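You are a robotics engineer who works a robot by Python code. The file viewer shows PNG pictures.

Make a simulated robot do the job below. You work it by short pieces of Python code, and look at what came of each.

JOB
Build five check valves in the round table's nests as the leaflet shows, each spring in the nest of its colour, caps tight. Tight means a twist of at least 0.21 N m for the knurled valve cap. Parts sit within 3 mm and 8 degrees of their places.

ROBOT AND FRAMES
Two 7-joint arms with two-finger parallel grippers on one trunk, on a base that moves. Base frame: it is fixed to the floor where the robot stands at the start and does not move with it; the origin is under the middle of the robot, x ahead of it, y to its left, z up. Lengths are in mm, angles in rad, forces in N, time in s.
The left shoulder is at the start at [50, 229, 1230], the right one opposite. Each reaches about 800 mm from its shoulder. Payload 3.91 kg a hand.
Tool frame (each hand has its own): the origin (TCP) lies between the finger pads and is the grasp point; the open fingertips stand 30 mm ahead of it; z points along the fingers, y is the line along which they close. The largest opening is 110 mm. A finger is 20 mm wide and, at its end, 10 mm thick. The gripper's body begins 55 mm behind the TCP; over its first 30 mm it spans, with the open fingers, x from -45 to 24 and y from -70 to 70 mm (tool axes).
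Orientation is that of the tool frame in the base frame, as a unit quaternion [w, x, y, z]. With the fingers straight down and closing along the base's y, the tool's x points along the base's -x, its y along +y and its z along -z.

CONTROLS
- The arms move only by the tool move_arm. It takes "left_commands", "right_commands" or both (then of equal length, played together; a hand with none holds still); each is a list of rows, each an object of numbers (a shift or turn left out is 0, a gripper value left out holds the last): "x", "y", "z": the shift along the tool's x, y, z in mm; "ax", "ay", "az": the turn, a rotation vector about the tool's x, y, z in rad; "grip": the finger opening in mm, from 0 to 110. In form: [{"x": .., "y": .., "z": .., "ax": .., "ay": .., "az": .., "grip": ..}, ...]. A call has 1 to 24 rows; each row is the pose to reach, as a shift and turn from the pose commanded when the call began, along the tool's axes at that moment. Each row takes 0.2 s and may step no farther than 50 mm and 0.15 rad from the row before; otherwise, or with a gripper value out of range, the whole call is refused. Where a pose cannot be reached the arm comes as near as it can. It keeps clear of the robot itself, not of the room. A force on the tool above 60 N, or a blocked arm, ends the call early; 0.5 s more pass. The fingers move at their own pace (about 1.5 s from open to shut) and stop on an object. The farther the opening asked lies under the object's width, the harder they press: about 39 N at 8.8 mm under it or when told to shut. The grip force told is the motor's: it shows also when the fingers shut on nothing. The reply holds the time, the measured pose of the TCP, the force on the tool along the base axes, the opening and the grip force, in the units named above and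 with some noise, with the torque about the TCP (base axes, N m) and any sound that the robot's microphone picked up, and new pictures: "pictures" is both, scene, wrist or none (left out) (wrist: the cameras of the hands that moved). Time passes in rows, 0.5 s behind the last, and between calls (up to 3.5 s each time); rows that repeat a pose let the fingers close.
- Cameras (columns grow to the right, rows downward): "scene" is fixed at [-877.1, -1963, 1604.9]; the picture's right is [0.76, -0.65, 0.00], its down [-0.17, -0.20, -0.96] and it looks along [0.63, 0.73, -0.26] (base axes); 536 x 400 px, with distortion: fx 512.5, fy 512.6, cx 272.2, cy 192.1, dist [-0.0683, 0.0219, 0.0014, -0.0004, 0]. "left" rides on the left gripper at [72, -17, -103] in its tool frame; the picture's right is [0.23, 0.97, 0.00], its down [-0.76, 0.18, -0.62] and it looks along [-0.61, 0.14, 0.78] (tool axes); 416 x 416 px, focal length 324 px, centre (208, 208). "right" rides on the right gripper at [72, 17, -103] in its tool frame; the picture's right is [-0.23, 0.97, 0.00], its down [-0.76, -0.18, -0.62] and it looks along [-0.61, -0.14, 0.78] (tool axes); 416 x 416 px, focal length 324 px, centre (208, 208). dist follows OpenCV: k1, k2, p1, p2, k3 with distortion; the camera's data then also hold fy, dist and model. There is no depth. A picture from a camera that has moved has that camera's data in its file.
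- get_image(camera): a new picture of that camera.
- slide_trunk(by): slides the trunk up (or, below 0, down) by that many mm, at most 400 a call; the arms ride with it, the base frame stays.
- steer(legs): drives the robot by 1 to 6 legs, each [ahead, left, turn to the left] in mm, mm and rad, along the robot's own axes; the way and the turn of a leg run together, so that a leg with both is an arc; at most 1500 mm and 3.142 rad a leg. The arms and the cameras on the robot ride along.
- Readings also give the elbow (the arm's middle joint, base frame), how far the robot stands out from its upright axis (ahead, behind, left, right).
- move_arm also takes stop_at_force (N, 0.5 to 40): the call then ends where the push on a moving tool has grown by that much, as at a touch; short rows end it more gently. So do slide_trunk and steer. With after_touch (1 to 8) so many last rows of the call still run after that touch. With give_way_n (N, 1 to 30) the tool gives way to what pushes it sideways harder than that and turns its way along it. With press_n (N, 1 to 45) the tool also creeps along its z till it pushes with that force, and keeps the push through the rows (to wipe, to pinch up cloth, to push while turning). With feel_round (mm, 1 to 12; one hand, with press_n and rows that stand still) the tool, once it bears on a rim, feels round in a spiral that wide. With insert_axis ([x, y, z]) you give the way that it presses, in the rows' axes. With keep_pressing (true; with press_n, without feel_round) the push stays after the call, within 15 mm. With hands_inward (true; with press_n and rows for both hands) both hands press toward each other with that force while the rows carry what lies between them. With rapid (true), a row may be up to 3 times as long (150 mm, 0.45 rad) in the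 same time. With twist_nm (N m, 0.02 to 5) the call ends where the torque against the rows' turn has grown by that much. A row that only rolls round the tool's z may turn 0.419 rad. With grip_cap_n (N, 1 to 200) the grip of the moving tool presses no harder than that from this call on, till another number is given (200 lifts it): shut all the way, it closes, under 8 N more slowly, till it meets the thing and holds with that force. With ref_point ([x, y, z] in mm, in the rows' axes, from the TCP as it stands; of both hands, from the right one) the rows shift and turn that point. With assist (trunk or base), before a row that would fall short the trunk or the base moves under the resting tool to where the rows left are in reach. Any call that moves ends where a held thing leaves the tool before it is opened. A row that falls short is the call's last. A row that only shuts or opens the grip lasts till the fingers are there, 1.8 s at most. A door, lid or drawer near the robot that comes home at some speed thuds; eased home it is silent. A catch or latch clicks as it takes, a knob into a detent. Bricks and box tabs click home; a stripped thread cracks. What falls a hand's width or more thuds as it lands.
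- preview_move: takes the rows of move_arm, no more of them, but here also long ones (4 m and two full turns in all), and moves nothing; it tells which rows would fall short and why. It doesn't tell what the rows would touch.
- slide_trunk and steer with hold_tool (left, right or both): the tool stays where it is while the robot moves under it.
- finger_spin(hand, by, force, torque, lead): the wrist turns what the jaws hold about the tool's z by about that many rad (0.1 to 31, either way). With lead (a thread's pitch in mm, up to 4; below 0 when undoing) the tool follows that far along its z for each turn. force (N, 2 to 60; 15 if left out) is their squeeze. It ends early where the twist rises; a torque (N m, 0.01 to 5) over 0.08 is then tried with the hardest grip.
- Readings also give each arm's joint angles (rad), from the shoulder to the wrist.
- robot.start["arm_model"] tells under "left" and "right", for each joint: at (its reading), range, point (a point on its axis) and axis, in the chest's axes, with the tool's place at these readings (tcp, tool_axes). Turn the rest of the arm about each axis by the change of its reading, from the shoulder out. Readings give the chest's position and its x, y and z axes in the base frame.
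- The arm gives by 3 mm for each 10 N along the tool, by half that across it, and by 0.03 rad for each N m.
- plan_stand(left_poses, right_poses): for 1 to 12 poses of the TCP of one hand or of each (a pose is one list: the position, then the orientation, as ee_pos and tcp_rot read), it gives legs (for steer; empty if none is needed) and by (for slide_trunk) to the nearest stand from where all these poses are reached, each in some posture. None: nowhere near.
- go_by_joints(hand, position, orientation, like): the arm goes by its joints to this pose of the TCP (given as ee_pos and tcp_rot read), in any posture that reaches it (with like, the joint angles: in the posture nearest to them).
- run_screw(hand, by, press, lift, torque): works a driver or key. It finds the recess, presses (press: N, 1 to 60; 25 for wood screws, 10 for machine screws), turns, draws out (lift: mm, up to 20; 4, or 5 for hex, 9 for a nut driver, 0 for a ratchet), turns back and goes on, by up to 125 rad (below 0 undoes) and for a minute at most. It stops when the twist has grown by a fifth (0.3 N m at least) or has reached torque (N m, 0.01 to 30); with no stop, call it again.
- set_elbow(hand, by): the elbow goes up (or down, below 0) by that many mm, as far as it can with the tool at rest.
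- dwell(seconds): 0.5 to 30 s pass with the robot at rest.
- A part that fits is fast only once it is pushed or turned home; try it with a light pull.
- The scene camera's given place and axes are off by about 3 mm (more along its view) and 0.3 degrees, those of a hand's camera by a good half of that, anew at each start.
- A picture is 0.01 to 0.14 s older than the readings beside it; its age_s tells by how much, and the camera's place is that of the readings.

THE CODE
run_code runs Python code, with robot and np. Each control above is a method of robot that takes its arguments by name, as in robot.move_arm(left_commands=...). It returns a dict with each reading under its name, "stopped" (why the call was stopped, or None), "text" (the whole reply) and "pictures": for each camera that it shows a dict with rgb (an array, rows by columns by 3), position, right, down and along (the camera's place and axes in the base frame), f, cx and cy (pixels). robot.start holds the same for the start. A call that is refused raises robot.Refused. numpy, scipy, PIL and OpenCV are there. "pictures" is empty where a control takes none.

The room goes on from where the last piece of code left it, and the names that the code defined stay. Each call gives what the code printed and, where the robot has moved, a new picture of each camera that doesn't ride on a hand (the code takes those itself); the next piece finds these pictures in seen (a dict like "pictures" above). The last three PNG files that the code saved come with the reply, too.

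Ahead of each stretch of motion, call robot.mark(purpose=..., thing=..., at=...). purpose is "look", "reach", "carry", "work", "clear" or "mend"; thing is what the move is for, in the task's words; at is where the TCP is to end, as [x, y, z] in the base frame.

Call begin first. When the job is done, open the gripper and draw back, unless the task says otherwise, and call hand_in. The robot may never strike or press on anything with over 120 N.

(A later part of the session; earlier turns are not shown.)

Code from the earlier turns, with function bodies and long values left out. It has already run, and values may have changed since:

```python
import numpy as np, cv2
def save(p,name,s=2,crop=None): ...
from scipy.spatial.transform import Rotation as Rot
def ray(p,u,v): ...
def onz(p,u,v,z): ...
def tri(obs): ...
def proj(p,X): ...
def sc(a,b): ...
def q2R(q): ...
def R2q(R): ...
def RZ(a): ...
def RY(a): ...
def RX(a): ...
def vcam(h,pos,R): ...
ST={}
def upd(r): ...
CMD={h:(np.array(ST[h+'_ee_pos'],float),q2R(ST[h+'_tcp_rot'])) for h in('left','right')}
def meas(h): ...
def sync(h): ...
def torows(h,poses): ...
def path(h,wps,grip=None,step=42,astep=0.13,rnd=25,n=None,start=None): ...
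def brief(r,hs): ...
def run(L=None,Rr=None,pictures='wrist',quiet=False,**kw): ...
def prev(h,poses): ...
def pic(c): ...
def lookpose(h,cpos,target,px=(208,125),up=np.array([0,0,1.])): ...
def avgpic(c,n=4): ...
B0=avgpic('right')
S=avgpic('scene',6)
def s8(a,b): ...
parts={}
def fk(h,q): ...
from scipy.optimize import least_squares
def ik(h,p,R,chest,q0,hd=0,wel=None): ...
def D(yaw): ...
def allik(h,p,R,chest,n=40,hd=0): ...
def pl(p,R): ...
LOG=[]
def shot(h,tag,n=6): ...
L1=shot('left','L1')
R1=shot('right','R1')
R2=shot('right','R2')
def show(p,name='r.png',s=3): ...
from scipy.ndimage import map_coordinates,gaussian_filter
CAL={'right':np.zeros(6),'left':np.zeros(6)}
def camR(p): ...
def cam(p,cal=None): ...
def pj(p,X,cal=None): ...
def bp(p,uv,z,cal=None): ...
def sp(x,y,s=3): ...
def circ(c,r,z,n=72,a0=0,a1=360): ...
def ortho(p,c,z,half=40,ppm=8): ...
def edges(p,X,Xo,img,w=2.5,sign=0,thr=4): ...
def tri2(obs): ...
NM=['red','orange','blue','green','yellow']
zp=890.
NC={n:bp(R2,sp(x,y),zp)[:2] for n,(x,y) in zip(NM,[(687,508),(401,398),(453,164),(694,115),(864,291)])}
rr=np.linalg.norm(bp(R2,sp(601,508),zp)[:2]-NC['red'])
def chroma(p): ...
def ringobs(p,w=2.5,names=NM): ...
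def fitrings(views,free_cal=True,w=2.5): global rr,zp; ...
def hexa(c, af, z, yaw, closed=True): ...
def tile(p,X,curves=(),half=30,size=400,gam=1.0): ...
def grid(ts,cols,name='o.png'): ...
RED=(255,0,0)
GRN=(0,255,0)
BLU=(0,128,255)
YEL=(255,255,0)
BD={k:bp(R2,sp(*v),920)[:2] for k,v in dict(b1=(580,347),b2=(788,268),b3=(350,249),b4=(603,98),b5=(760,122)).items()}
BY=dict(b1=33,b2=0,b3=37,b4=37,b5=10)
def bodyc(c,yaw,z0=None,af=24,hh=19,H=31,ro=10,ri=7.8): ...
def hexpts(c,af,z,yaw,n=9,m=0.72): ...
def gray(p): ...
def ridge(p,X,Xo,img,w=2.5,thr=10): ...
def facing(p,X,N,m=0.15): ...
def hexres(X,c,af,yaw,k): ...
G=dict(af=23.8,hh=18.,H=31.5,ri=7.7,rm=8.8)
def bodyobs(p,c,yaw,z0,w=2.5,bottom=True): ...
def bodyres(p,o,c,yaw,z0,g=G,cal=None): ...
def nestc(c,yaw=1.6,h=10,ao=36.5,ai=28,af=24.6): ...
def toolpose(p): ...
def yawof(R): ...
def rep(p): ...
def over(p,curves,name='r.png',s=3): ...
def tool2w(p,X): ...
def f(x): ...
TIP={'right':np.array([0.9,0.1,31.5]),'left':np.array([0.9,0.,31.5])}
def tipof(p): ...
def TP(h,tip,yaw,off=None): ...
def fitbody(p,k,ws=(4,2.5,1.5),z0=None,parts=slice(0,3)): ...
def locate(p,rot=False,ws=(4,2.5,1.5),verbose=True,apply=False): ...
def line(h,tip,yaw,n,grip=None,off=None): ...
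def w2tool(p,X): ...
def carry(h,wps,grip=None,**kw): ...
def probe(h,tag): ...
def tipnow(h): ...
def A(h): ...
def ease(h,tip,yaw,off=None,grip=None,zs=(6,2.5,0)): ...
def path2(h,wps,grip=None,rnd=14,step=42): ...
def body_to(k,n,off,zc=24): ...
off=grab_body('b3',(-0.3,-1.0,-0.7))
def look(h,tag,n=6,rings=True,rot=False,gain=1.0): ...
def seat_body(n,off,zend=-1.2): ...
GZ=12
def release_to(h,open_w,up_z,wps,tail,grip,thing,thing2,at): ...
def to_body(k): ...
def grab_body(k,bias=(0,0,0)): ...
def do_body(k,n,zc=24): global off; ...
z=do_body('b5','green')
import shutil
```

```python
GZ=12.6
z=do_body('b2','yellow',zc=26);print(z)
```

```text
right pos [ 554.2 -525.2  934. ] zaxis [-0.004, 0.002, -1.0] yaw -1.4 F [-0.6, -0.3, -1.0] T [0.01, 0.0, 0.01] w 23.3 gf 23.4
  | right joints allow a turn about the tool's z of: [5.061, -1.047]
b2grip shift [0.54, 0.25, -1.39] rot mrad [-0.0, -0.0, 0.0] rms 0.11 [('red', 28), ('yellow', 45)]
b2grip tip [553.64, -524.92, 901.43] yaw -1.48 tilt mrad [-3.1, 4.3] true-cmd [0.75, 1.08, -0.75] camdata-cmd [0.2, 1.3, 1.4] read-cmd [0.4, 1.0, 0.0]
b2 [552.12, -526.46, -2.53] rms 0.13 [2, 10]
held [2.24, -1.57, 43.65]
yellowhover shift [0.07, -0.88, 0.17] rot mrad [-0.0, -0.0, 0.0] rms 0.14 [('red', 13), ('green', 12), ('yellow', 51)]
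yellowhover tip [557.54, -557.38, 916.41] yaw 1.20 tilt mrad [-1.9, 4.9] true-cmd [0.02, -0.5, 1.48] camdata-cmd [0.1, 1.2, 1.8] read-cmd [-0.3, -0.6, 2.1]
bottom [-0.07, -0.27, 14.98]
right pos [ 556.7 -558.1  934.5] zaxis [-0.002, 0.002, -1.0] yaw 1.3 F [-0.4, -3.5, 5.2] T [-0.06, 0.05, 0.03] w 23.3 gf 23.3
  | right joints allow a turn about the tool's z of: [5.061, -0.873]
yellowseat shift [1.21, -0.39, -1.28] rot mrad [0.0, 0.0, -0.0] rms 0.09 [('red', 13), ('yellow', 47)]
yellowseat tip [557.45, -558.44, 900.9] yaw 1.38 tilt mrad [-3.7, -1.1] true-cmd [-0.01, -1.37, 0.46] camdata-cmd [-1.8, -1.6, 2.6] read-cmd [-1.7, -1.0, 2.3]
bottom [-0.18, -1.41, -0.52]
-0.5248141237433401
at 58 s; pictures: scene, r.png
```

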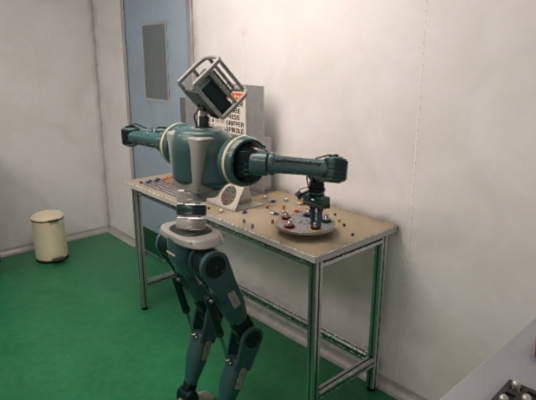

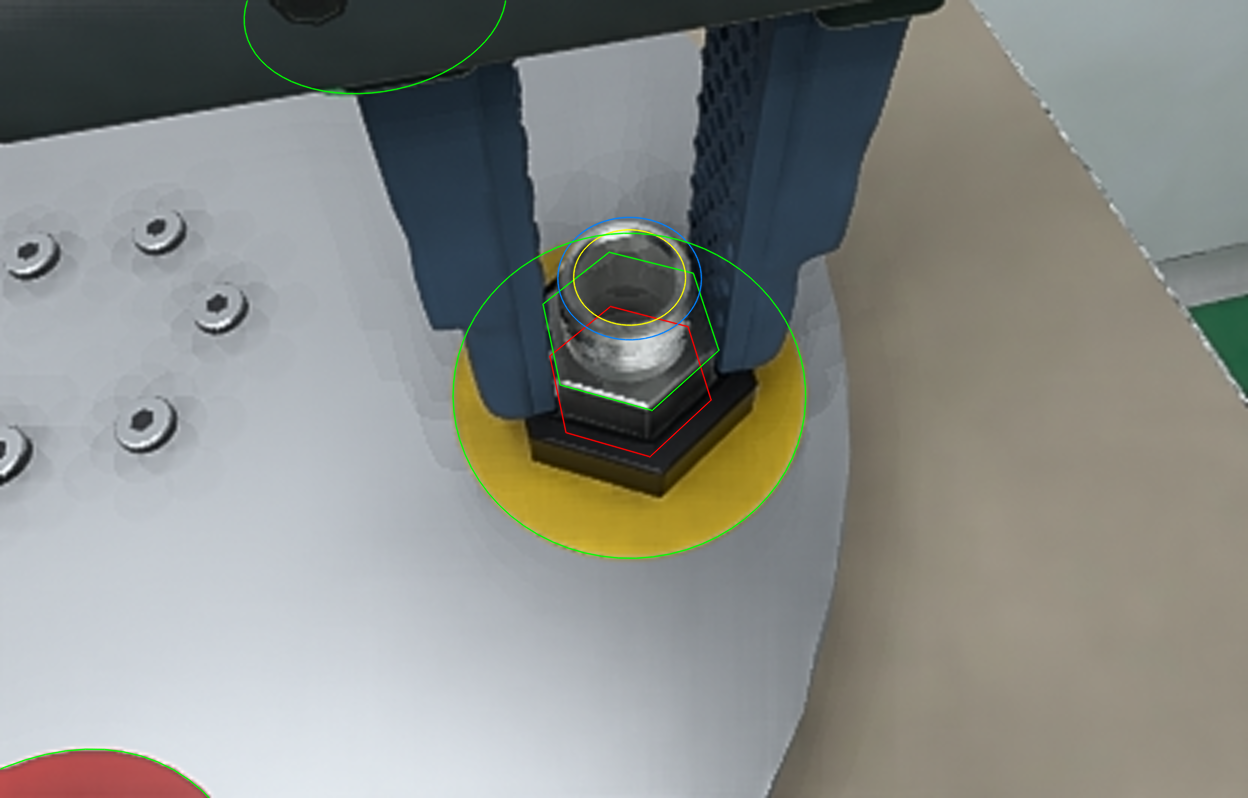

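```python
RV=[p for p in LOG if p['hand']=='right']
for p in RV:
    if 'raw' not in p: p['raw']={k:np.array(p[k]).copy() for k in('position','right','down','along')}
def mkview(p,x):
    q=dict(p);r=p['raw'];q['position']=r['position']+x[:3];Rr=Rot.from_rotvec(x[3:6]).as_matrix()
    for k in('right','down','along'): q[k]=Rr@r[k]
    return q
OB=[ringobs(locate(p,verbose=False),1.5) for p in RV]
def bundle(RV,OB,h='right'):
    nv=len(RV)
    def unpack(x):
        ang=np.radians(x[3]-72*np.arange(5));return x[:2]+x[2]*np.c_[np.cos(ang),np.sin(ang)],x[4],x[5],x[6:9],x[9:14]
    def f(x):
        nc,z,r_,cal,b=unpack(x);cal=np.r_[cal,0,0,0];e=[]
        for i,p in enumerate(RV):
            xi=x[14+6*i:20+6*i];q=mkview(p,xi);o=q['position']
            for _,n,uv in OB[i]:
                j=NM.index(n);X=bp(q,uv,z,cal);d=X[:,:2]-nc[j];L=np.linalg.norm(d,axis=1)
                X2=X+np.c_[d/L[:,None],np.zeros(len(d))];X3=X+np.c_[-d[:,1]/L,d[:,0]/L,np.zeros(len(d))]
                a=pj(q,X2,cal)-uv;t=pj(q,X3,cal)-uv;t/=np.linalg.norm(t,axis=1)[:,None];k=abs(a[:,0]*t[:,1]-a[:,1]*t[:,0])
                e.append(((L-r_)*k-b[j])/0.45)
            e.append(xi[:3]/0.7);e.append(xi[3:]/0.0012)
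        e.append(cal[:3]/0.004);e.append(b/0.3);return np.concatenate(e)
    x0=np.r_[np.mean([NC[n] for n in NM],0),92.2,181.6,zp,rr,CAL[h][:3],np.zeros(5),np.zeros(6*nv)]
    s=least_squares(f,x0,loss='soft_l1',f_scale=1.,x_scale='jac',max_nfev=25);return s,unpack(s.x)
s,u=bundle(RV,OB);print(s.x[:6].round(2).tolist(),np.degrees(s.x[6:9]).round(3).tolist(),s.x[9:14].round(2).tolist(),np.sqrt(np.mean(s.fun**2)))
xs=s.x[14:].reshape(-1,6);print(xs[:,:3].std(0).round(2).tolist(),(xs[:,3:].std(0)*1000).round(2).tolist())
for i,p in enumerate(RV):
    if 'seat' in p['tag'] or 'grip' in p['tag']: print(p['tag'],(tipof(mkview(p,xs[i]))-[0,0,u[1]]).round(2).tolist())
```

```text
[582.03, -470.42, 92.02, 181.53, 890.2, 28.95] [0.217, 0.142, 0.195] [-0.13, -0.08, -0.03, -0.01, -0.06] 0.44915741566106504
[0.52, 0.5, 0.64] [0.53, 0.28, 0.87]
b1grip [553.56, -421.16, 11.45]
redseat [488.92, -471.8, 20.03]
redseat [489.28, -473.06, 11.73]
b3grip [596.08, -374.05, 9.28]
orangeseat [551.82, -383.39, 9.57]
b4grip [647.29, -477.96, 11.66]
blueseat [653.87, -414.04, 12.01]
b5grip [620.23, -538.51, 11.06]
greenseat [656.69, -522.62, 11.14]
b2grip [553.4, -524.9, 11.58]
yellowseat [557.1, -558.3, 11.22]
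at 58 s; pictures: none, as the robot has not moved
```

```python
dshift=np.r_[s.x[:2]-np.mean([NC[n] for n in NM],0),s.x[5-1]-zp]
for j,n in enumerate(NM): NC[n]=u[0][j]
zp=u[1];rr=u[2]-0.03;CAL['right'][:3]=u[3];C=s.x[:2].copy();NY=1.5
for i,p in enumerate(RV): p.update(mkview(p,xs[i]))
CMD['right']=(CMD['right'][0]+[-0.3,-0.2,0.6],CMD['right'][1])
from scipy.spatial import ConvexHull
def hull(p,c,r,z0,h,n=96):
    uv=pj(p,np.vstack([circ(c,r,z0,n),circ(c,r,z0+h,n)]));return uv[ConvexHull(uv).vertices]
def hulldist(H,uv):
    e=np.roll(H,-1,0)-H;N=np.c_[e[:,1],-e[:,0]];N/=np.linalg.norm(N,axis=1)[:,None]
    return ((uv[:,None]-H[None])*N[None]).sum(2).max(1)
def hullsamp(H,n=60):
    e=np.roll(H,-1,0)-H;L=np.linalg.norm(e,axis=1);cs=np.r_[0,np.cumsum(L)];t=np.linspace(0,cs[-1],n,endpoint=False)
    i=np.searchsorted(cs,t,'right')-1;return H[i]+e[i]*((t-cs[i])/L[i])[:,None],np.c_[e[i,1],-e[i,0]]/L[i][:,None]
def edges2(a,n,img,w=2.5,sign=0,thr=4):
    t=np.arange(-w-.5,w+.51,.1);q=a[:,None]+t[None,:,None]*n[:,None]
    if img.ndim==2: img=img[...,None]
    v=np.stack([map_coordinates(img[...,k],[q[...,1],q[...,0]],order=3,mode='nearest') for k in range(img.shape[2])],-1)
    g=v[:,10:]-v[:,:-10];tt=t[5:-5];g=np.linalg.norm(g,axis=-1) if sign==0 else sign*g[...,0]
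    i=g.argmax(1);s=g[np.arange(len(i)),i]
    return a+tt[i][:,None]*n,(i>0)&(i<g.shape[1]-1)&(s>thr)&(a.min(1)>3)&(a.max(1)<412)
def fitcyl(views,x0,free=(0,1),ws=(5,3,1.5),kind='dark',thr=10,show=True,name='o.png',half=None):
    x=np.array(x0,float);free=list(free)   # cx,cy,r,z0,h
    for w in ws:
        ob=[]
        for p in views:
            a,n=hullsamp(hull(p,x[:2],*x[2:]))
            uv,ok=edges2(a,n,gray(p),w,1,thr) if kind=='dark' else edges2(a,n,p['rgb'].astype(float),w,0,thr)
            ob.append(uv[ok])
        def f(y):
            z=x.copy();z[free]=y;return np.concatenate([hulldist(hull(p,z[:2],*z[2:]),uv) for p,uv in zip(views,ob)])
        s=least_squares(f,x[free],loss='cauchy',f_scale=.4);x[free]=s.x
    print('cyl',x.round(2).tolist(),'med %.2f'%np.median(abs(s.fun)),[len(o) for o in ob])
    T=[tile(p,[*x[:2],x[3]+x[4]/2],[(circ(x[:2],x[2],x[3]),RED),(circ(x[:2],x[2],x[3]+x[4]),GRN),(uv,YEL)],half=half or max(14,np.ptp(uv,axis=0).max()*.8),size=400,gam=.7) for p,uv in zip(views,ob)]
    if show: grid(T,min(4,len(T)),name)
    return x,T
byt={p['tag']:p for p in LOG}
x3,T1=fitcyl([byt['greenseat'],byt['greenhover'],R1,R2],[702.5,-637,6.5,841,10],free=range(5),show=False)
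X,_=tri2([(byt['orangeseat'],sp(153,554)),(byt['orangehover'],sp(185,572)),(B0,np.array([238.7,197]))]);print(X)
xr,T2=fitcyl([byt['orangeseat'],byt['orangehover'],B0],[X[0],X[1],6.5,x3[3],X[2]-x3[3]],free=range(5),kind='col',show=False)
grid(T1+T2,4)
```

```text
cyl [700.2, -636.84, 6.35, 848.84, 7.76] med 0.10 [60, 60, 60, 60]
[ 545.5 -300.8  866.6]
cyl [545.55, -300.54, 6.36, 847.97, 18.25] med 0.19 [60, 59, 60]
at 58 s; pictures: o.png
```

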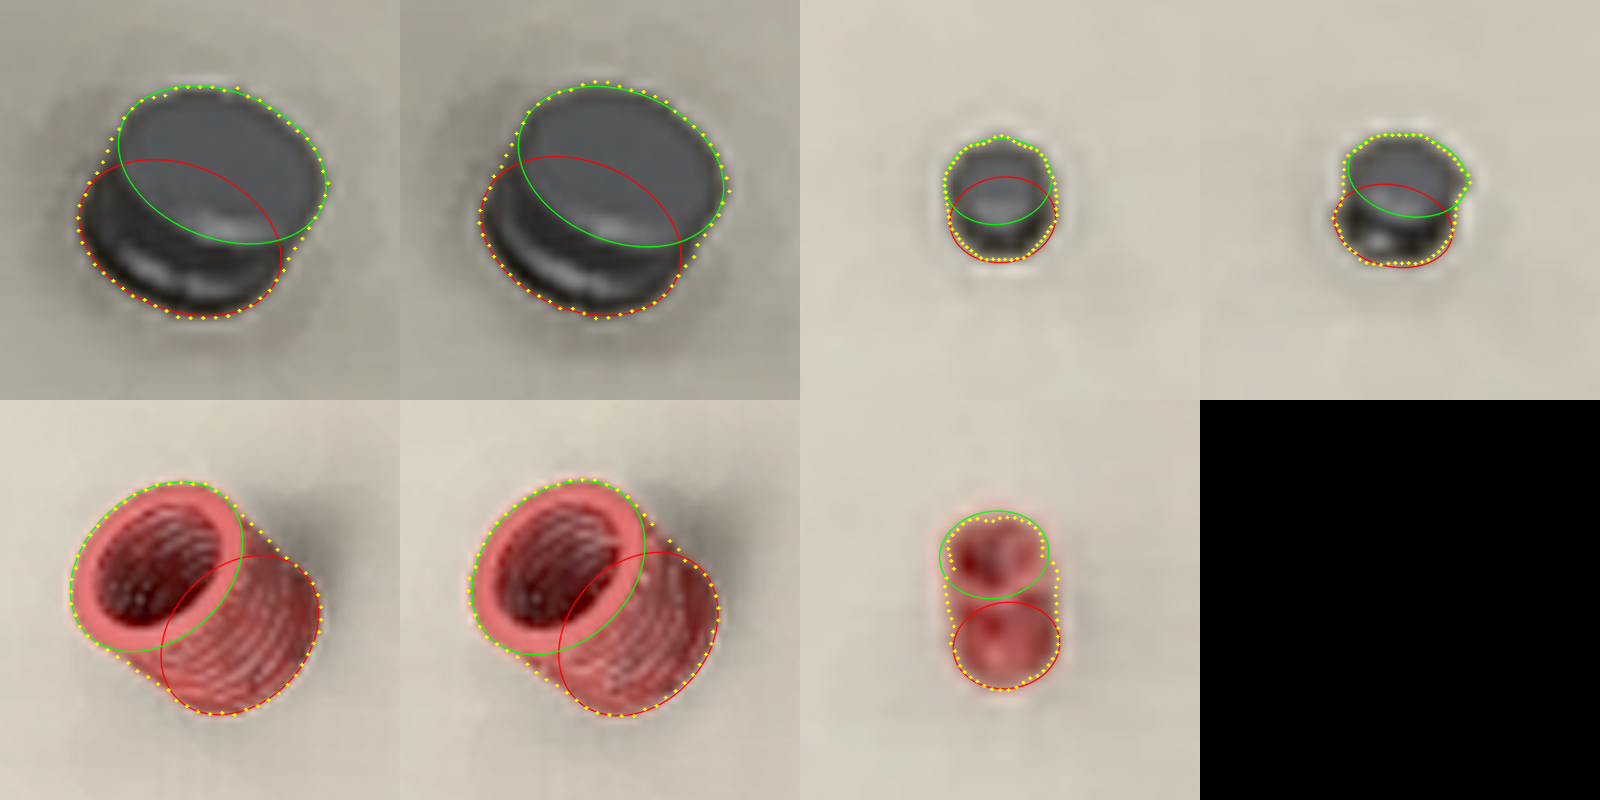

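```python
TZ=848.2;ZT=zp+31.5;ZS=946.
# refine the scene camera on known points
kn=[(s8(341,333),(545.5,-300.5,TZ+9.5)),(s8(981,436),(700.2,-636.8,TZ+4.5)),(s8(477,376),(*NC['red'],zp)),(s8(683,391),(*NC['yellow'],zp)),(s8(627,286),(*NC['blue'],zp))]
def scv(x):
    q=dict(S);Rr=Rot.from_rotvec(x[:3]).as_matrix();q['position']=S['position']+x[3:]
    for k in('right','down','along'): q[k]=Rr@S[k]
    return q
s=least_squares(lambda x:np.r_[np.concatenate([proj(scv(x),X)-o[1:] for o,X in kn])/.3,x[:3]/.006,x[3:]/4],np.zeros(6),x_scale=[.003]*3+[1]*3);print(s.x[:3]*1000,s.fun[:10]*.3);SC=scv(s.x)
for n,a,b,h in [('cap1',281,133,8),('cap2',450,154,8),('cap3',559,148,8),('cap4',720,234,8),('pop1',840,274,4.5),('syel',875,319,9.5),('pop2',913,361,4.5),('pop3',981,436,4.5),('sor',431,217,9.5),('sred',341,333,9.5),('sblue',180,368,9.5)]:
    parts[n]=onz(SC,*s8(a,b)[1:],TZ+h)[:2];print(n,parts[n])
for n,a,b,h in [('sgreen',474,278,9.5),('pop4',543,302,4.5),('pop5',631,345,4.5),('cap5',727,365,8)]:
    parts[n]=onz(SC,130+(a+.5)/8-.5,165+(b+.5)/8-.5,TZ+h)[:2];print(n,parts[n])
L1['hand']='left';print(bp(L1,sp(783,600),TZ+4.5),bp(L1,sp(600,292),TZ+4.5),bp(L1,sp(483,187),TZ+9.5),bp(R1,sp(256,140),TZ+9.5),bp(R1,sp(348,158),TZ+4.5),bp(B0,[235,136],TZ+9.5))
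parts['pop3']=x3[:2]
POP=dict(r=6.4,h=7.9,dz=0.5,H=9.,gz=4.0,kind='dark');SPR=dict(r=6.4,h=18.3,dz=0.2,H=19.,gz=9.5,kind='col')
def to_part(h,k,T,yaw,open_w,thing,thing2,via=[],gw=28):
    c=parts[k];zh=TZ+T['H']+8
    r=release_to(h,open_w,ZS,via+[TP(h,[*c,ZS-10],yaw),TP(h,[*c,zh+9],yaw)],ease(h,[*c,zh],yaw,zs=(4,0)),gw,thing,thing2,[*c,TZ+T['gz']+31])
    return see_part(h,k,T)
def see_part(h,k,T,ws=(8,4,1.5),rings=False):
    p=look(h,k+'hover',rings=rings,gain=.7)
    x,Ts=fitcyl([p],[*parts[k],T['r'],TZ+T['dz'],T['h']],kind=T['kind'],ws=ws,show=False);parts[k]=x[:2]
    over(p,[(circ(x[:2],x[2],x[3]),RED),(circ(x[:2],x[2],x[3]+x[4]),GRN)]+[(circ(NC[m],rr,zp),GRN) for m in NM],name=h[0]+'.png');return p
p=to_part('right','pop3',POP,0,34,'valve body','poppet',via=[TP('right',[660,-615,ZS+4],0)])
```

```text
[-4.6  4.1 -2.3] [ 0.3 -0.1 -0.1  0.   0.   0.1  0.   0.  -0.2 -0. ]
cap1 [781.6  38.5]
cap2 [833.3 -70.5]
cap3 [ 896.6 -106.4]
cap4 [ 842.4 -305.7]
pop1 [ 847.9 -399.7]
syel [ 790.4 -479.7]
pop2 [ 763.4 -533. ]
pop3 [ 700.4 -637.2]
sor [ 728.9 -169.1]
sred [ 543.8 -300.7]
sblue [ 438.  -288.5]
sgreen [443.2 244.4]
pop4 [456.8 183.8]
pop5 [448.2  70.3]
cap5 [463.5 -10.7]
[445.   67.4 852.7] [453.1 181.  852.7] [438.1 239.8 857.7] [ 788.5 -478.9  857.7] [ 766.1 -531.   852.7] [ 439.2 -287.7  857.7]
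pop3hover tip [701.63, -636.93, 863.24] yaw -0.28 tilt mrad [-0.3, -1.3] true-cmd [1.45, -0.05, -1.96] camdata-cmd [2.0, 0.0, -3.3] read-cmd [2.2, -0.2, -1.9]
cyl [700.11, -636.72, 6.4, 848.7, 7.9] med 0.10 [60]
at 62 s; pictures: scene, r.png
```

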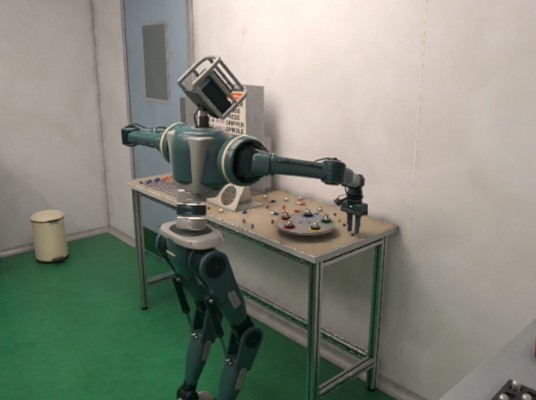

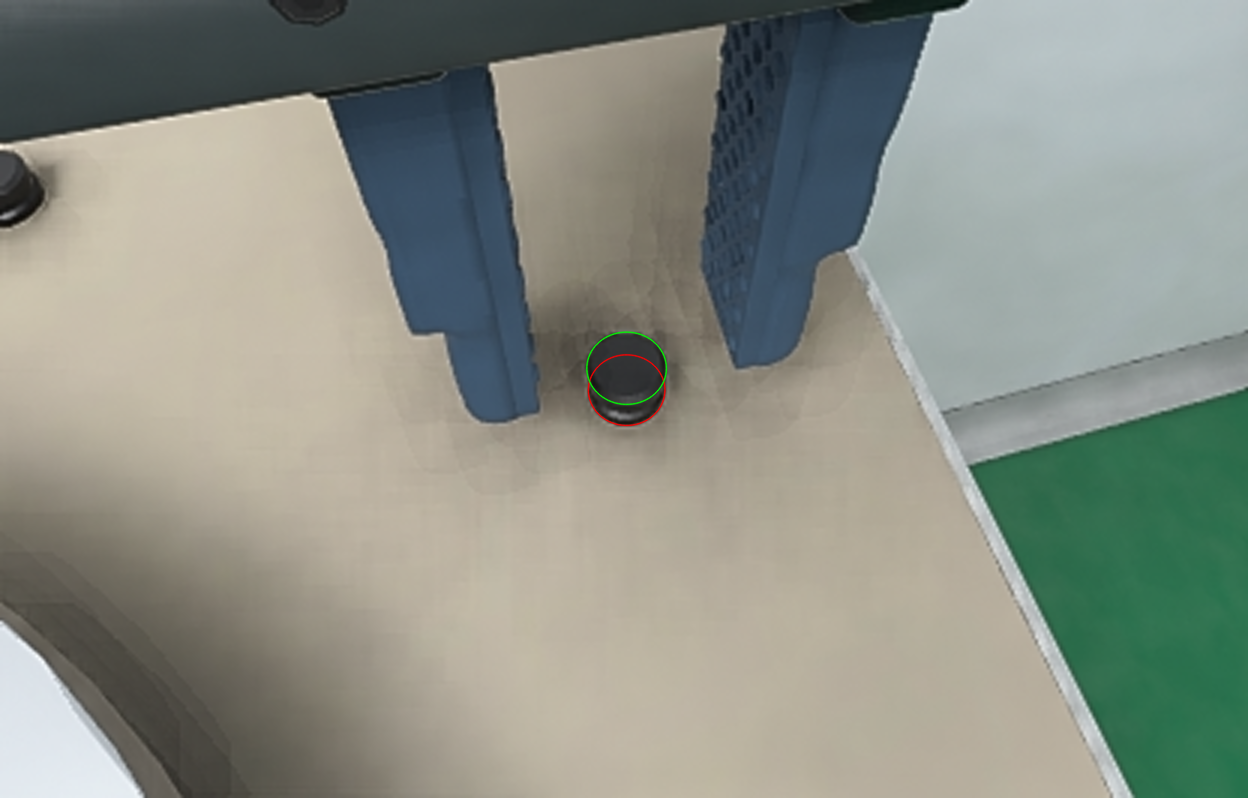

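```python
def grab_part(h,k,T,gcmd=8.5,bias=(0,0,0),n=2):
    yaw=yawof(CMD[h][1])
    r=run(**{A(h):line(h,np.array([*parts[k],TZ+T['gz']])+bias,yaw,n)},stop_at_force=5,pictures='none',quiet=True)
    assert not r['stopped']
    p=look(h,k+'low',rings=False,gain=.5)
    x,_=fitcyl([p],[*parts[k],T['r'],TZ+T['dz'],T['h']],kind=T['kind'],ws=(4,2,1.5),show=False)
    o=w2tool(p,[*x[:2],TZ]);print('before closing',o.round(2).tolist(),'stick-out %.1f'%(o[2]-TIP[h][2]),'moved',(x[:2]-parts[k]).round(2).tolist())
    return p,o
def close_part(h,k,T,o,gcmd=8.5):
    run(**{A(h):[(*CMD[h],gcmd)]},pictures='none')
    p=look(h,k+'grip',rings=False,gain=0);o=o.copy();o[1]=TIP[h][1];X=tool2w(p,o)
    im=tile(p,X,[(circ(X,T['r'],X[2]+T['dz']),RED),(circ(X,T['r'],X[2]+T['dz']+T['h']),GRN)],half=35,size=500,gam=.6)
    grid([im,tile(p,X,half=35,size=500,gam=.6)],2,h[0]+'.png');return o
p,o=grab_part('right','pop3',POP)
if 2.5<o[2]-TIP['right'][2]<5.3: off=close_part('right','pop3',POP,o)
```

```text
pop3low tip [699.98, -637.28, 852.55] yaw -0.36 tilt mrad [0.4, -0.2] true-cmd [-0.14, -0.56, 0.35] camdata-cmd [0.1, -0.6, 0.9] read-cmd [-0.8, -1.1, -0.3]
cyl [701.32, -636.45, 6.4, 848.7, 7.9] med 0.20 [59]
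before closing [-0.53, 0.89, 36.15] stick-out 4.3 moved [1.21, 0.27]
right pos [ 700.  -637.8  883.6] zaxis [-0.002, 0.0, -1.0] yaw -0.2 F [0.4, 0.5, -0.1] T [0.0, 0.0, -0.02] w 11.9 gf 11.1
  | right joints allow a turn about the tool's z of: [5.585, -0.349]
pop3grip tip [699.88, -637.28, 852.53] yaw -0.36 tilt mrad [0.4, -0.1] true-cmd [-0.16, -0.29, 0.15] camdata-cmd [0.1, -0.2, 0.7] read-cmd [-0.8, -0.8, -0.6]
at 63 s; pictures: scene, r.png
```

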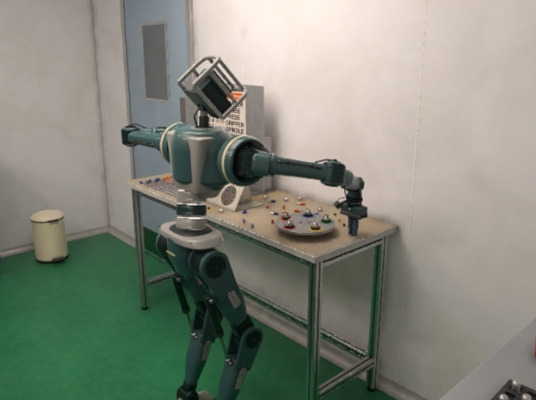

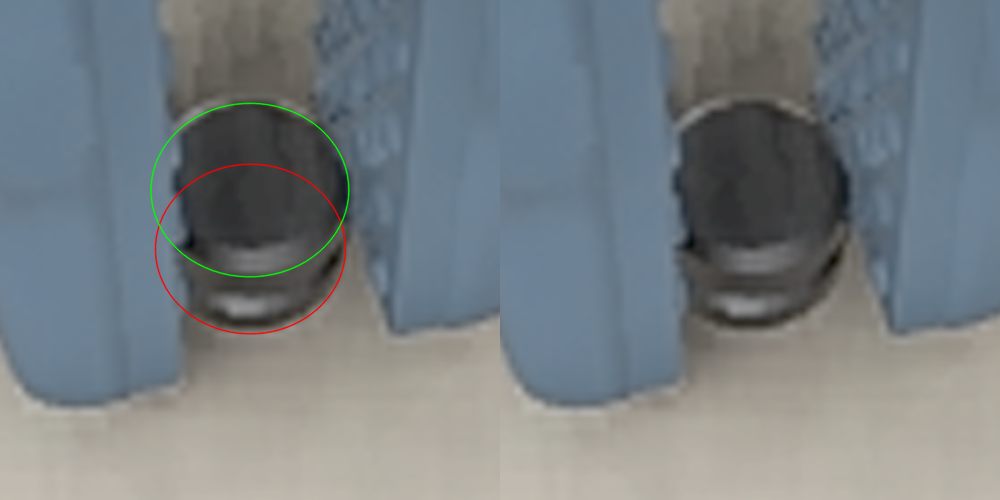

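```python
BC={n:NC[n].copy() for n in NM}
def see_nest(h,n,off,T,tag='hover',gain=.8):
    p=look(h,n+tag,gain=gain)
    g=gray(p);X,N,k=hexpts(NC[n],G['af'],zp+G['hh'],NY);f=facing(p,X,N,.3);uv,ok,s=edges(p,X,X+N,g,2.5,-1,20);ok&=f
    if ok.sum()>10:
        s=least_squares(lambda c:np.r_[hexres(bp(p,uv[ok],zp+G['hh']),c,G['af'],NY,k[ok]),(c-NC[n])*.5],NC[n],loss='soft_l1',f_scale=.15);print('body in nest at',(s.x-NC[n]).round(2).tolist(),ok.sum())
    X=tool2w(p,off);print('bottom - rim centre',(X-[*BC[n],ZT]).round(2).tolist())
    cur=[(circ(X,T['r'],X[2]+T['dz']),RED),(circ(X,T['r'],X[2]+T['dz']+T['h']),GRN),(circ(BC[n],7.9,ZT),YEL),(hexa(BC[n],24,zp+16.6,NY),BLU),(circ(NC[n],rr,zp),GRN)]
    grid([tile(p,[*BC[n],ZT-3],cur,half=60,size=600,gam=.7),tile(p,[*BC[n],ZT-3],half=60,size=600,gam=.7)],2,h[0]+'.png');return p,X
def part_to(h,k,n,off,T,yaw,thing,via=[],other=None,zs=None,clear=3.5):
    y0=yawof(CMD[h][1]);c=CMD[h][0]+CMD[h][1]@off;zs=zs or ZS
    robot.mark(purpose='carry',thing=thing,at=[*NC[n],ZT+33])
    d=NC[n]-c[:2];d/=np.linalg.norm(d)
    ps=path(h,[TP(h,[*c[:2],TZ+25],y0,off),TP(h,[*(c[:2]+d*12),zs-5],y0,off)]+via+[TP(h,[*(BC[n]-d*8),zs+2],yaw,off),TP(h,[*BC[n],ZT+clear+11],yaw,off)],rnd=16)+ease(h,[*BC[n],ZT+clear],yaw,off,zs=(5.5,2.2,0))
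    kw={A(h):ps}
    if other: kw[A('left' if h=='right' else 'right')]=other
    run(**kw,pictures='none',quiet=True)
    return see_nest(h,n,off,T)
p,X=part_to('right','pop3','yellow',off,POP,0,'poppet')
```

```text
yellowhover shift [-0.13, 0.35, 0.04] rot mrad [-0.0, 0.0, -0.0] rms 0.13 [('red', 10), ('blue', 13), ('green', 28), ('yellow', 62)]
yellowhover tip [554.91, -557.92, 930.17] yaw -0.21 tilt mrad [-1.2, -1.2] true-cmd [0.34, 0.78, 0.62] camdata-cmd [1.1, 0.2, 0.5] read-cmd [-0.1, 1.3, 1.5]
body in nest at [0.3, 0.11] 18
bottom - rim centre [0.3, 0.73, 4.12]
at 66 s; pictures: scene, r.png
```

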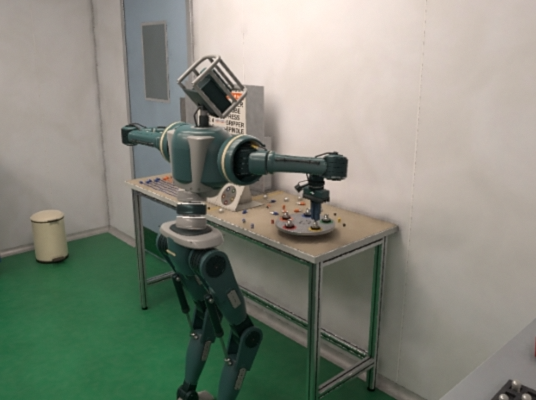

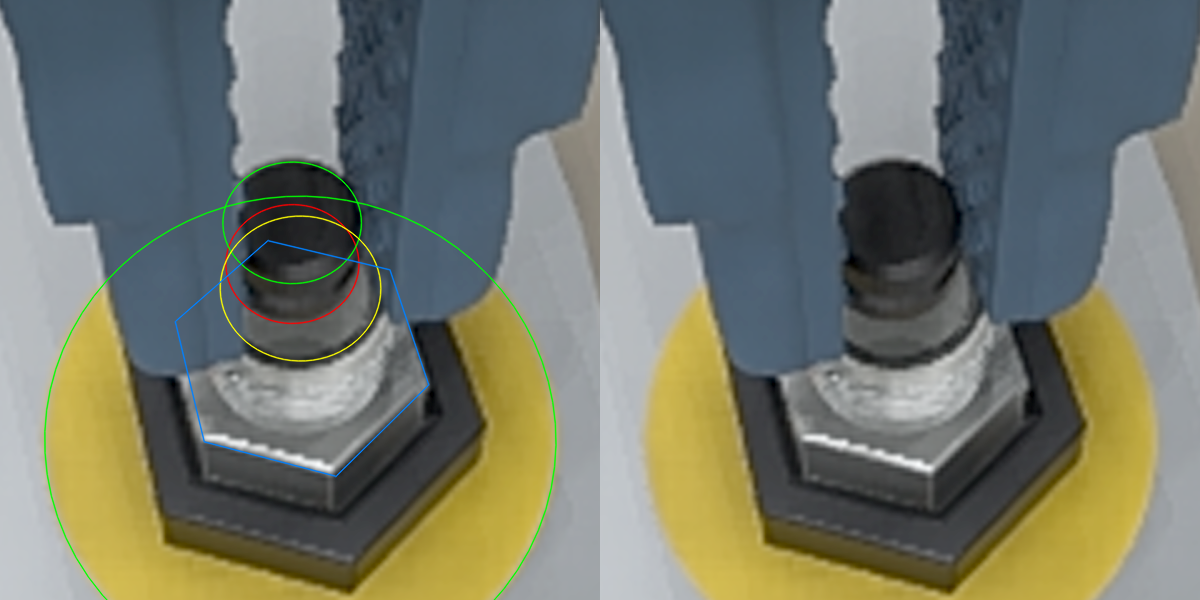

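```python
BC['yellow']=NC['yellow']+[0.25,0.1]
def insert(h,n,off,T,depth,f=4,bias=(0,0)):
    yaw=yawof(CMD[h][1]);z0=(CMD[h][0]+CMD[h][1]@off)[2]-ZT
    zs=[min(z0-1,2.0),-0.5]+list(np.linspace(-0.5,-depth,max(2,int(np.ceil(depth/4))+1))[1:])
    r=run(**{A(h):[(*TP(h,[*(BC[n]+bias),ZT+z],yaw,off),None) for z in zs]},stop_at_force=f,pictures='none')
    p,X=see_nest(h,n,off,T,'in',gain=0 if not r['stopped'] else 1);return p,X
p,X=insert('right','yellow',off,POP,3.6)
```

```text
right pos [ 557.  -558.1  954. ] zaxis [-0.002, 0.0, -1.0] yaw -0.2 F [0.5, -0.2, 0.6] T [-0.03, -0.04, 0.0] w 12.1 gf 15.3
  | right joints allow a turn about the tool's z of: [5.061, -0.873]
yellowin shift [-0.54, 0.79, 0.1] rot mrad [0.0, -0.0, -0.0] rms 0.11 [('red', 12), ('green', 24), ('yellow', 61)]
yellowin tip [554.94, -557.85, 922.51] yaw -0.29 tilt mrad [-0.7, -2.3] true-cmd [0.11, 0.78, 0.06] camdata-cmd [0.7, -0.3, 0.0] read-cmd [1.3, 0.5, -0.2]
body in nest at [0.29, 0.19] 18
bottom - rim centre [0.08, 0.69, -3.54]
at 67 s; pictures: scene, r.png
```

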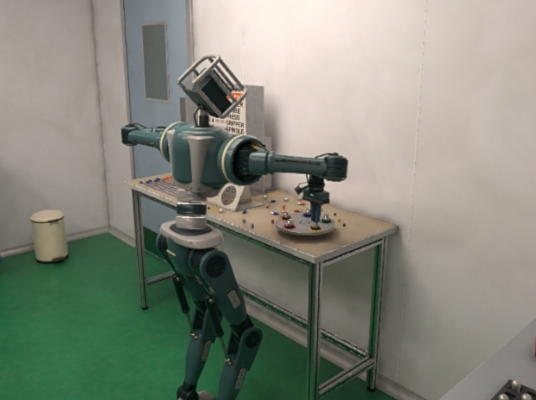

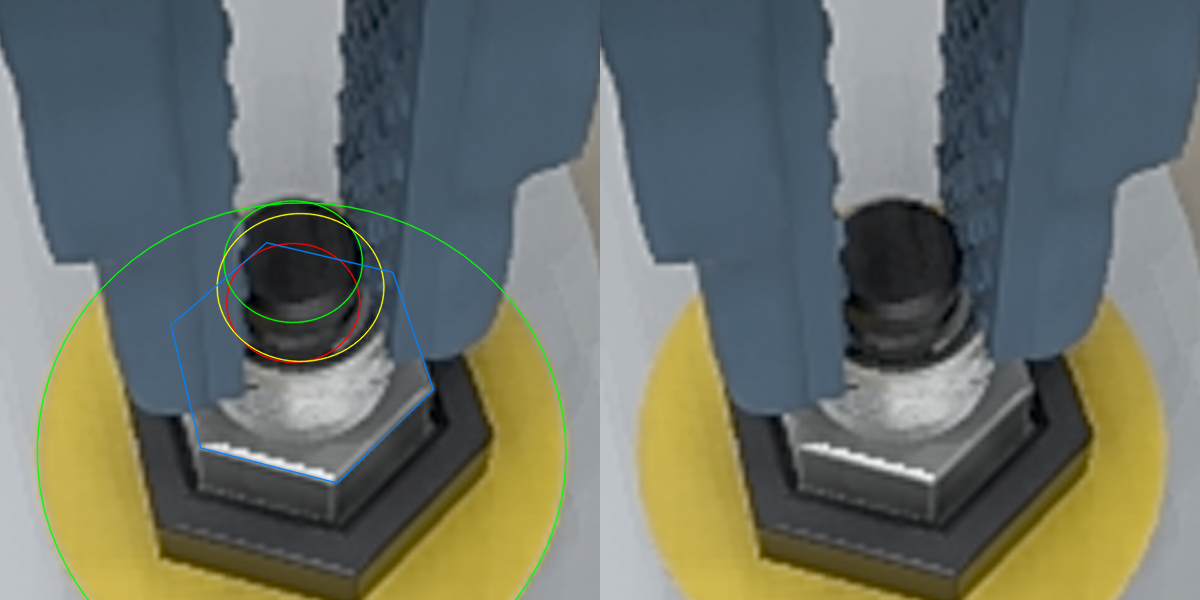

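```python
def let_go(h,n,thing,w=28):
    t=tipnow(h);robot.mark(purpose='clear',thing=thing,at=[float(t[0]),float(t[1]),float(ZS+31)])
    run(**{A(h):[(*CMD[h],w)]},pictures='none')
    p=look(h,n+'open',gain=.5)
    grid([tile(p,[*BC[n],ZT-3],[(circ(BC[n],7.9,ZT),YEL)],half=40,size=500,gam=.6),tile(p,[*BC[n],ZT-3],half=40,size=500,gam=.6)],2,h[0]+'.png');return p
def release_to(h,open_w,up_z,wps,tail,grip,thing,thing2,at,other=None):
    t=tipnow(h);y=yawof(CMD[h][1])
    if open_w and abs(ST[h+'_grip_width']-open_w)>2:
        robot.mark(purpose='clear',thing=thing,at=[float(t[0]),float(t[1]),float(up_z+31)])
        run(**{A(h):[(*CMD[h],open_w)]},pictures='none',quiet=True)
    robot.mark(purpose='reach',thing=thing2,at=[float(x) for x in at])
    ps=path(h,[TP(h,[t[0],t[1],up_z],y)]+wps,rnd=14)+tail
    ps=[(p,R,open_w if p[2]-31.5<up_z-12 and i<3 else grip) for i,(p,R,_) in enumerate(ps)]
    kw={A(h):ps}
    if other: kw[A('left' if h=='right' else 'right')]=other
    return run(**kw,pictures='none',quiet=True)
p=let_go('right','yellow','poppet')
```

```text
right pos [ 557.  -558.1  953.9] zaxis [-0.002, 0.0, -1.0] yaw -0.2 F [-0.6, 0.0, -0.3] T [-0.03, -0.04, -0.02] w 27.9 gf 0.0
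  | right joints allow a turn about the tool's z of: [5.061, -0.873]
yellowopen shift [-0.45, 0.87, -0.22] rot mrad [0.0, -0.0, -0.0] rms 0.12 [('red', 12), ('green', 15), ('yellow', 51)]
yellowopen tip [555.04, -557.76, 922.08] yaw -0.29 tilt mrad [-0.6, -2.2] true-cmd [0.21, 0.87, -0.37] camdata-cmd [0.7, -0.3, -0.2] read-cmd [1.3, 0.5, -0.3]
at 67 s; pictures: scene, r.png
```

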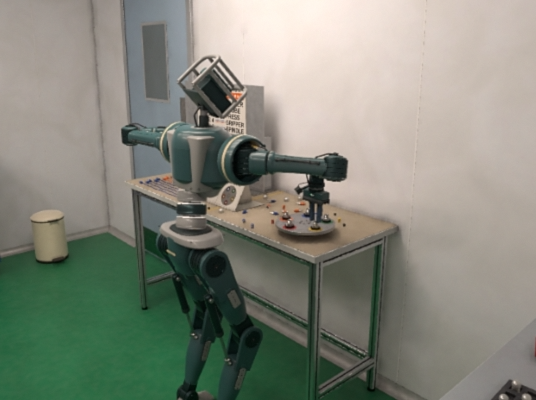

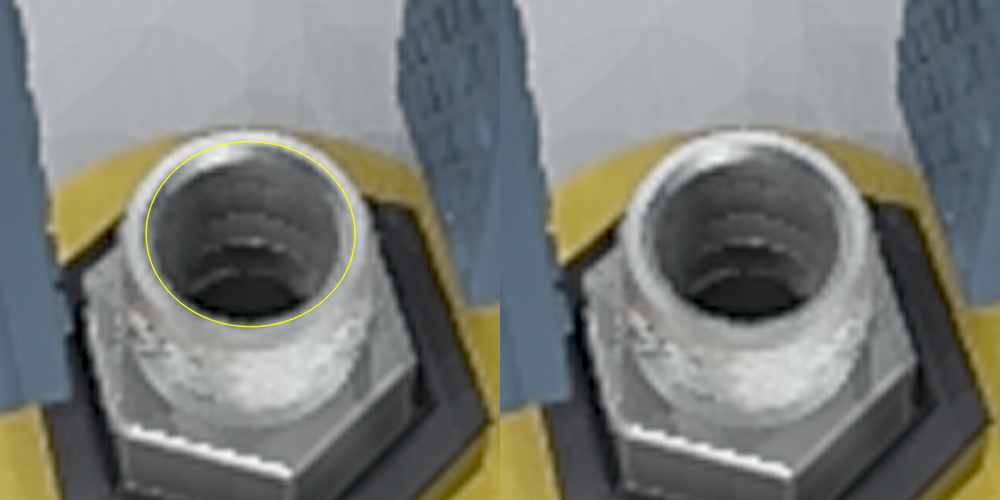

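```python
pyel=p
x2,_=fitcyl([byt['b4hover'],R1],[766,-531,6.4,TZ+.5,7.9],show=False);parts['pop2']=x2[:2]
prev('right',[(*TP('right',[*parts['pop2'],TZ+4],0),None)])
p=to_part('right','pop2',POP,0,28,'poppet','poppet',via=[TP('right',[735,-535,ZS+4],0)])
```

```text
cyl [765.86, -531.01, 6.4, 848.7, 7.9] med 0.10 [60, 60]
every row is in reach
pop2hover tip [765.07, -531.38, 863.76] yaw -0.25 tilt mrad [-1.6, 0.1] true-cmd [-0.74, -0.38, -1.44] camdata-cmd [-1.0, -0.6, -2.3] read-cmd [-1.2, -0.3, -1.6]
cyl [765.8, -530.02, 6.4, 848.7, 7.9] med 0.15 [60]
at 70 s; pictures: scene, r.png
```

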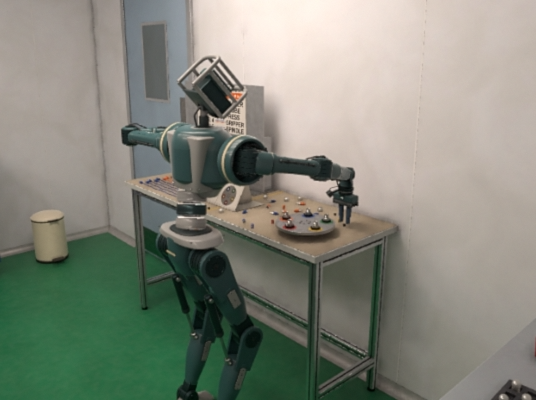

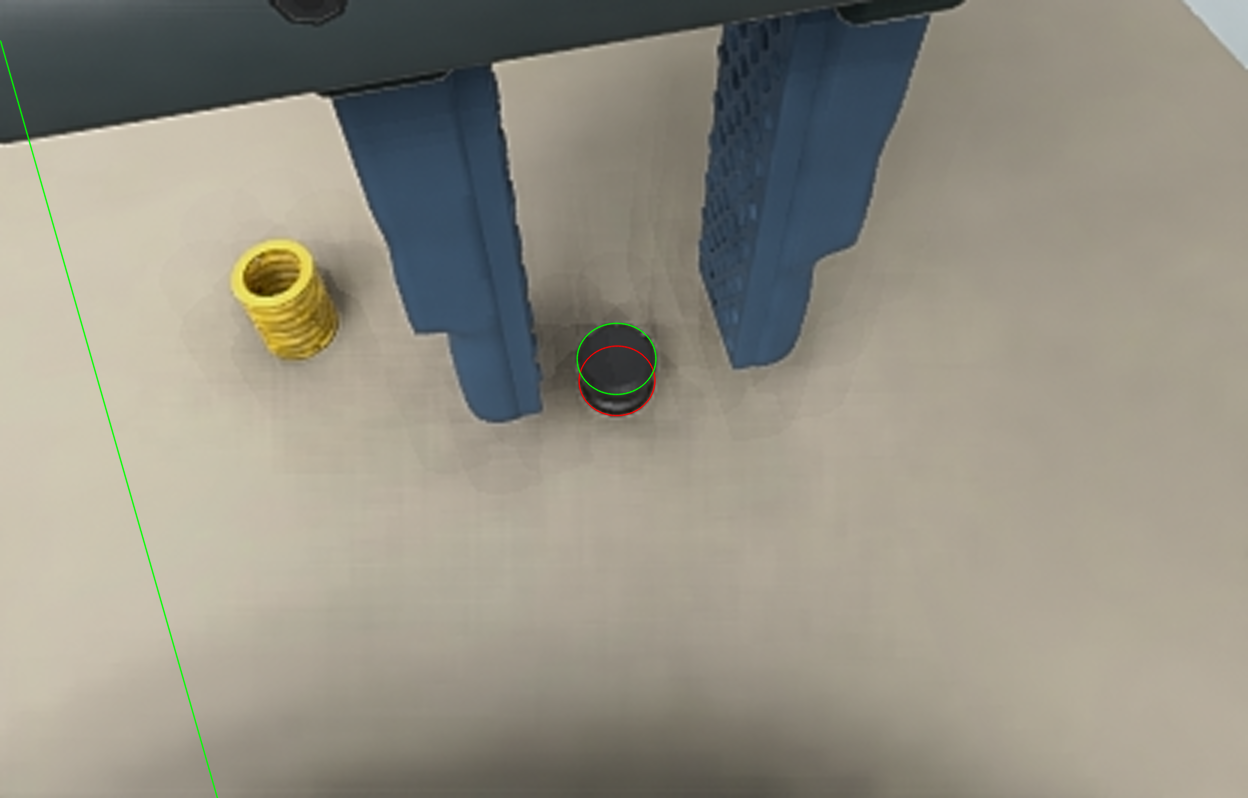

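```python
p,o=grab_part('right','pop2',POP)
assert 2.5<o[2]-TIP['right'][2]<5.3
off=close_part('right','pop2',POP,o)
TIP['left']=np.array([0.8,0.,31.8])
parts['pop5']=bp(L1,sp(783,600),TZ+4.5)[:2];parts['pop4']=bp(L1,sp(600,292),TZ+4.5)[:2];parts['sgreen']=bp(L1,sp(483,187),TZ+9.5)[:2]
c=parts['pop5']
lp=path('left',[TP('left',[*c,TZ+60],35),TP('left',[*c,TZ+30],35)],grip=28)+ease('left',[*c,TZ+21],35,grip=28,zs=(4,0))
p,X=part_to('right','pop2','green',off,POP,0,'poppet',other=lp)
L2=look('left','pop5hover',rings=False,gain=.7);show(L2,'l.png')
```

```text
pop2low tip [765.69, -530.06, 851.89] yaw -0.21 tilt mrad [-1.5, 0.4] true-cmd [-0.07, -0.06, -0.31] camdata-cmd [0.1, -0.1, -0.5] read-cmd [-0.4, -0.1, -0.3]
cyl [765.63, -530.51, 6.4, 848.7, 7.9] med 0.11 [60]
before closing [0.85, -0.4, 35.49] stick-out 3.7 moved [-0.18, -0.49]
right pos [ 766.2 -530.2  883.7] zaxis [-0.002, 0.0, -1.0] yaw -0.2 F [0.2, -0.1, -0.3] T [-0.02, 0.01, -0.02] w 11.7 gf 16.3
  | right joints allow a turn about the tool's z of: [5.76, -0.175]
pop2grip tip [765.68, -530.07, 851.85] yaw -0.20 tilt mrad [-1.5, 0.4] true-cmd [-0.04, -0.03, -0.2] camdata-cmd [0.1, -0.0, -0.4] read-cmd [-0.4, -0.1, -0.1]
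greenhover shift [-0.12, 0.02, 0.14] rot mrad [0.0, -0.0, -0.0] rms 0.08 [('blue', 46), ('green', 63)]
greenhover tip [657.29, -523.24, 930.03] yaw -0.16 tilt mrad [-2.2, 0.2] true-cmd [-0.58, -0.75, 1.13] camdata-cmd [-0.7, -1.2, 1.1] read-cmd [-0.5, -0.8, 1.9]
body in nest at [0.47, -0.09] 18
bottom - rim centre [-0.65, -0.74, 4.63]
pop5hover tip [443.59, 68.36, 868.89] yaw 35.24 tilt mrad [-2.2, 1.2] true-cmd [-1.36, 0.94, -0.31] camdata-cmd [-2.0, 1.2, -0.2] read-cmd [-1.9, 1.6, -0.8]
at 74 s; pictures: scene, r.png, l.png
```

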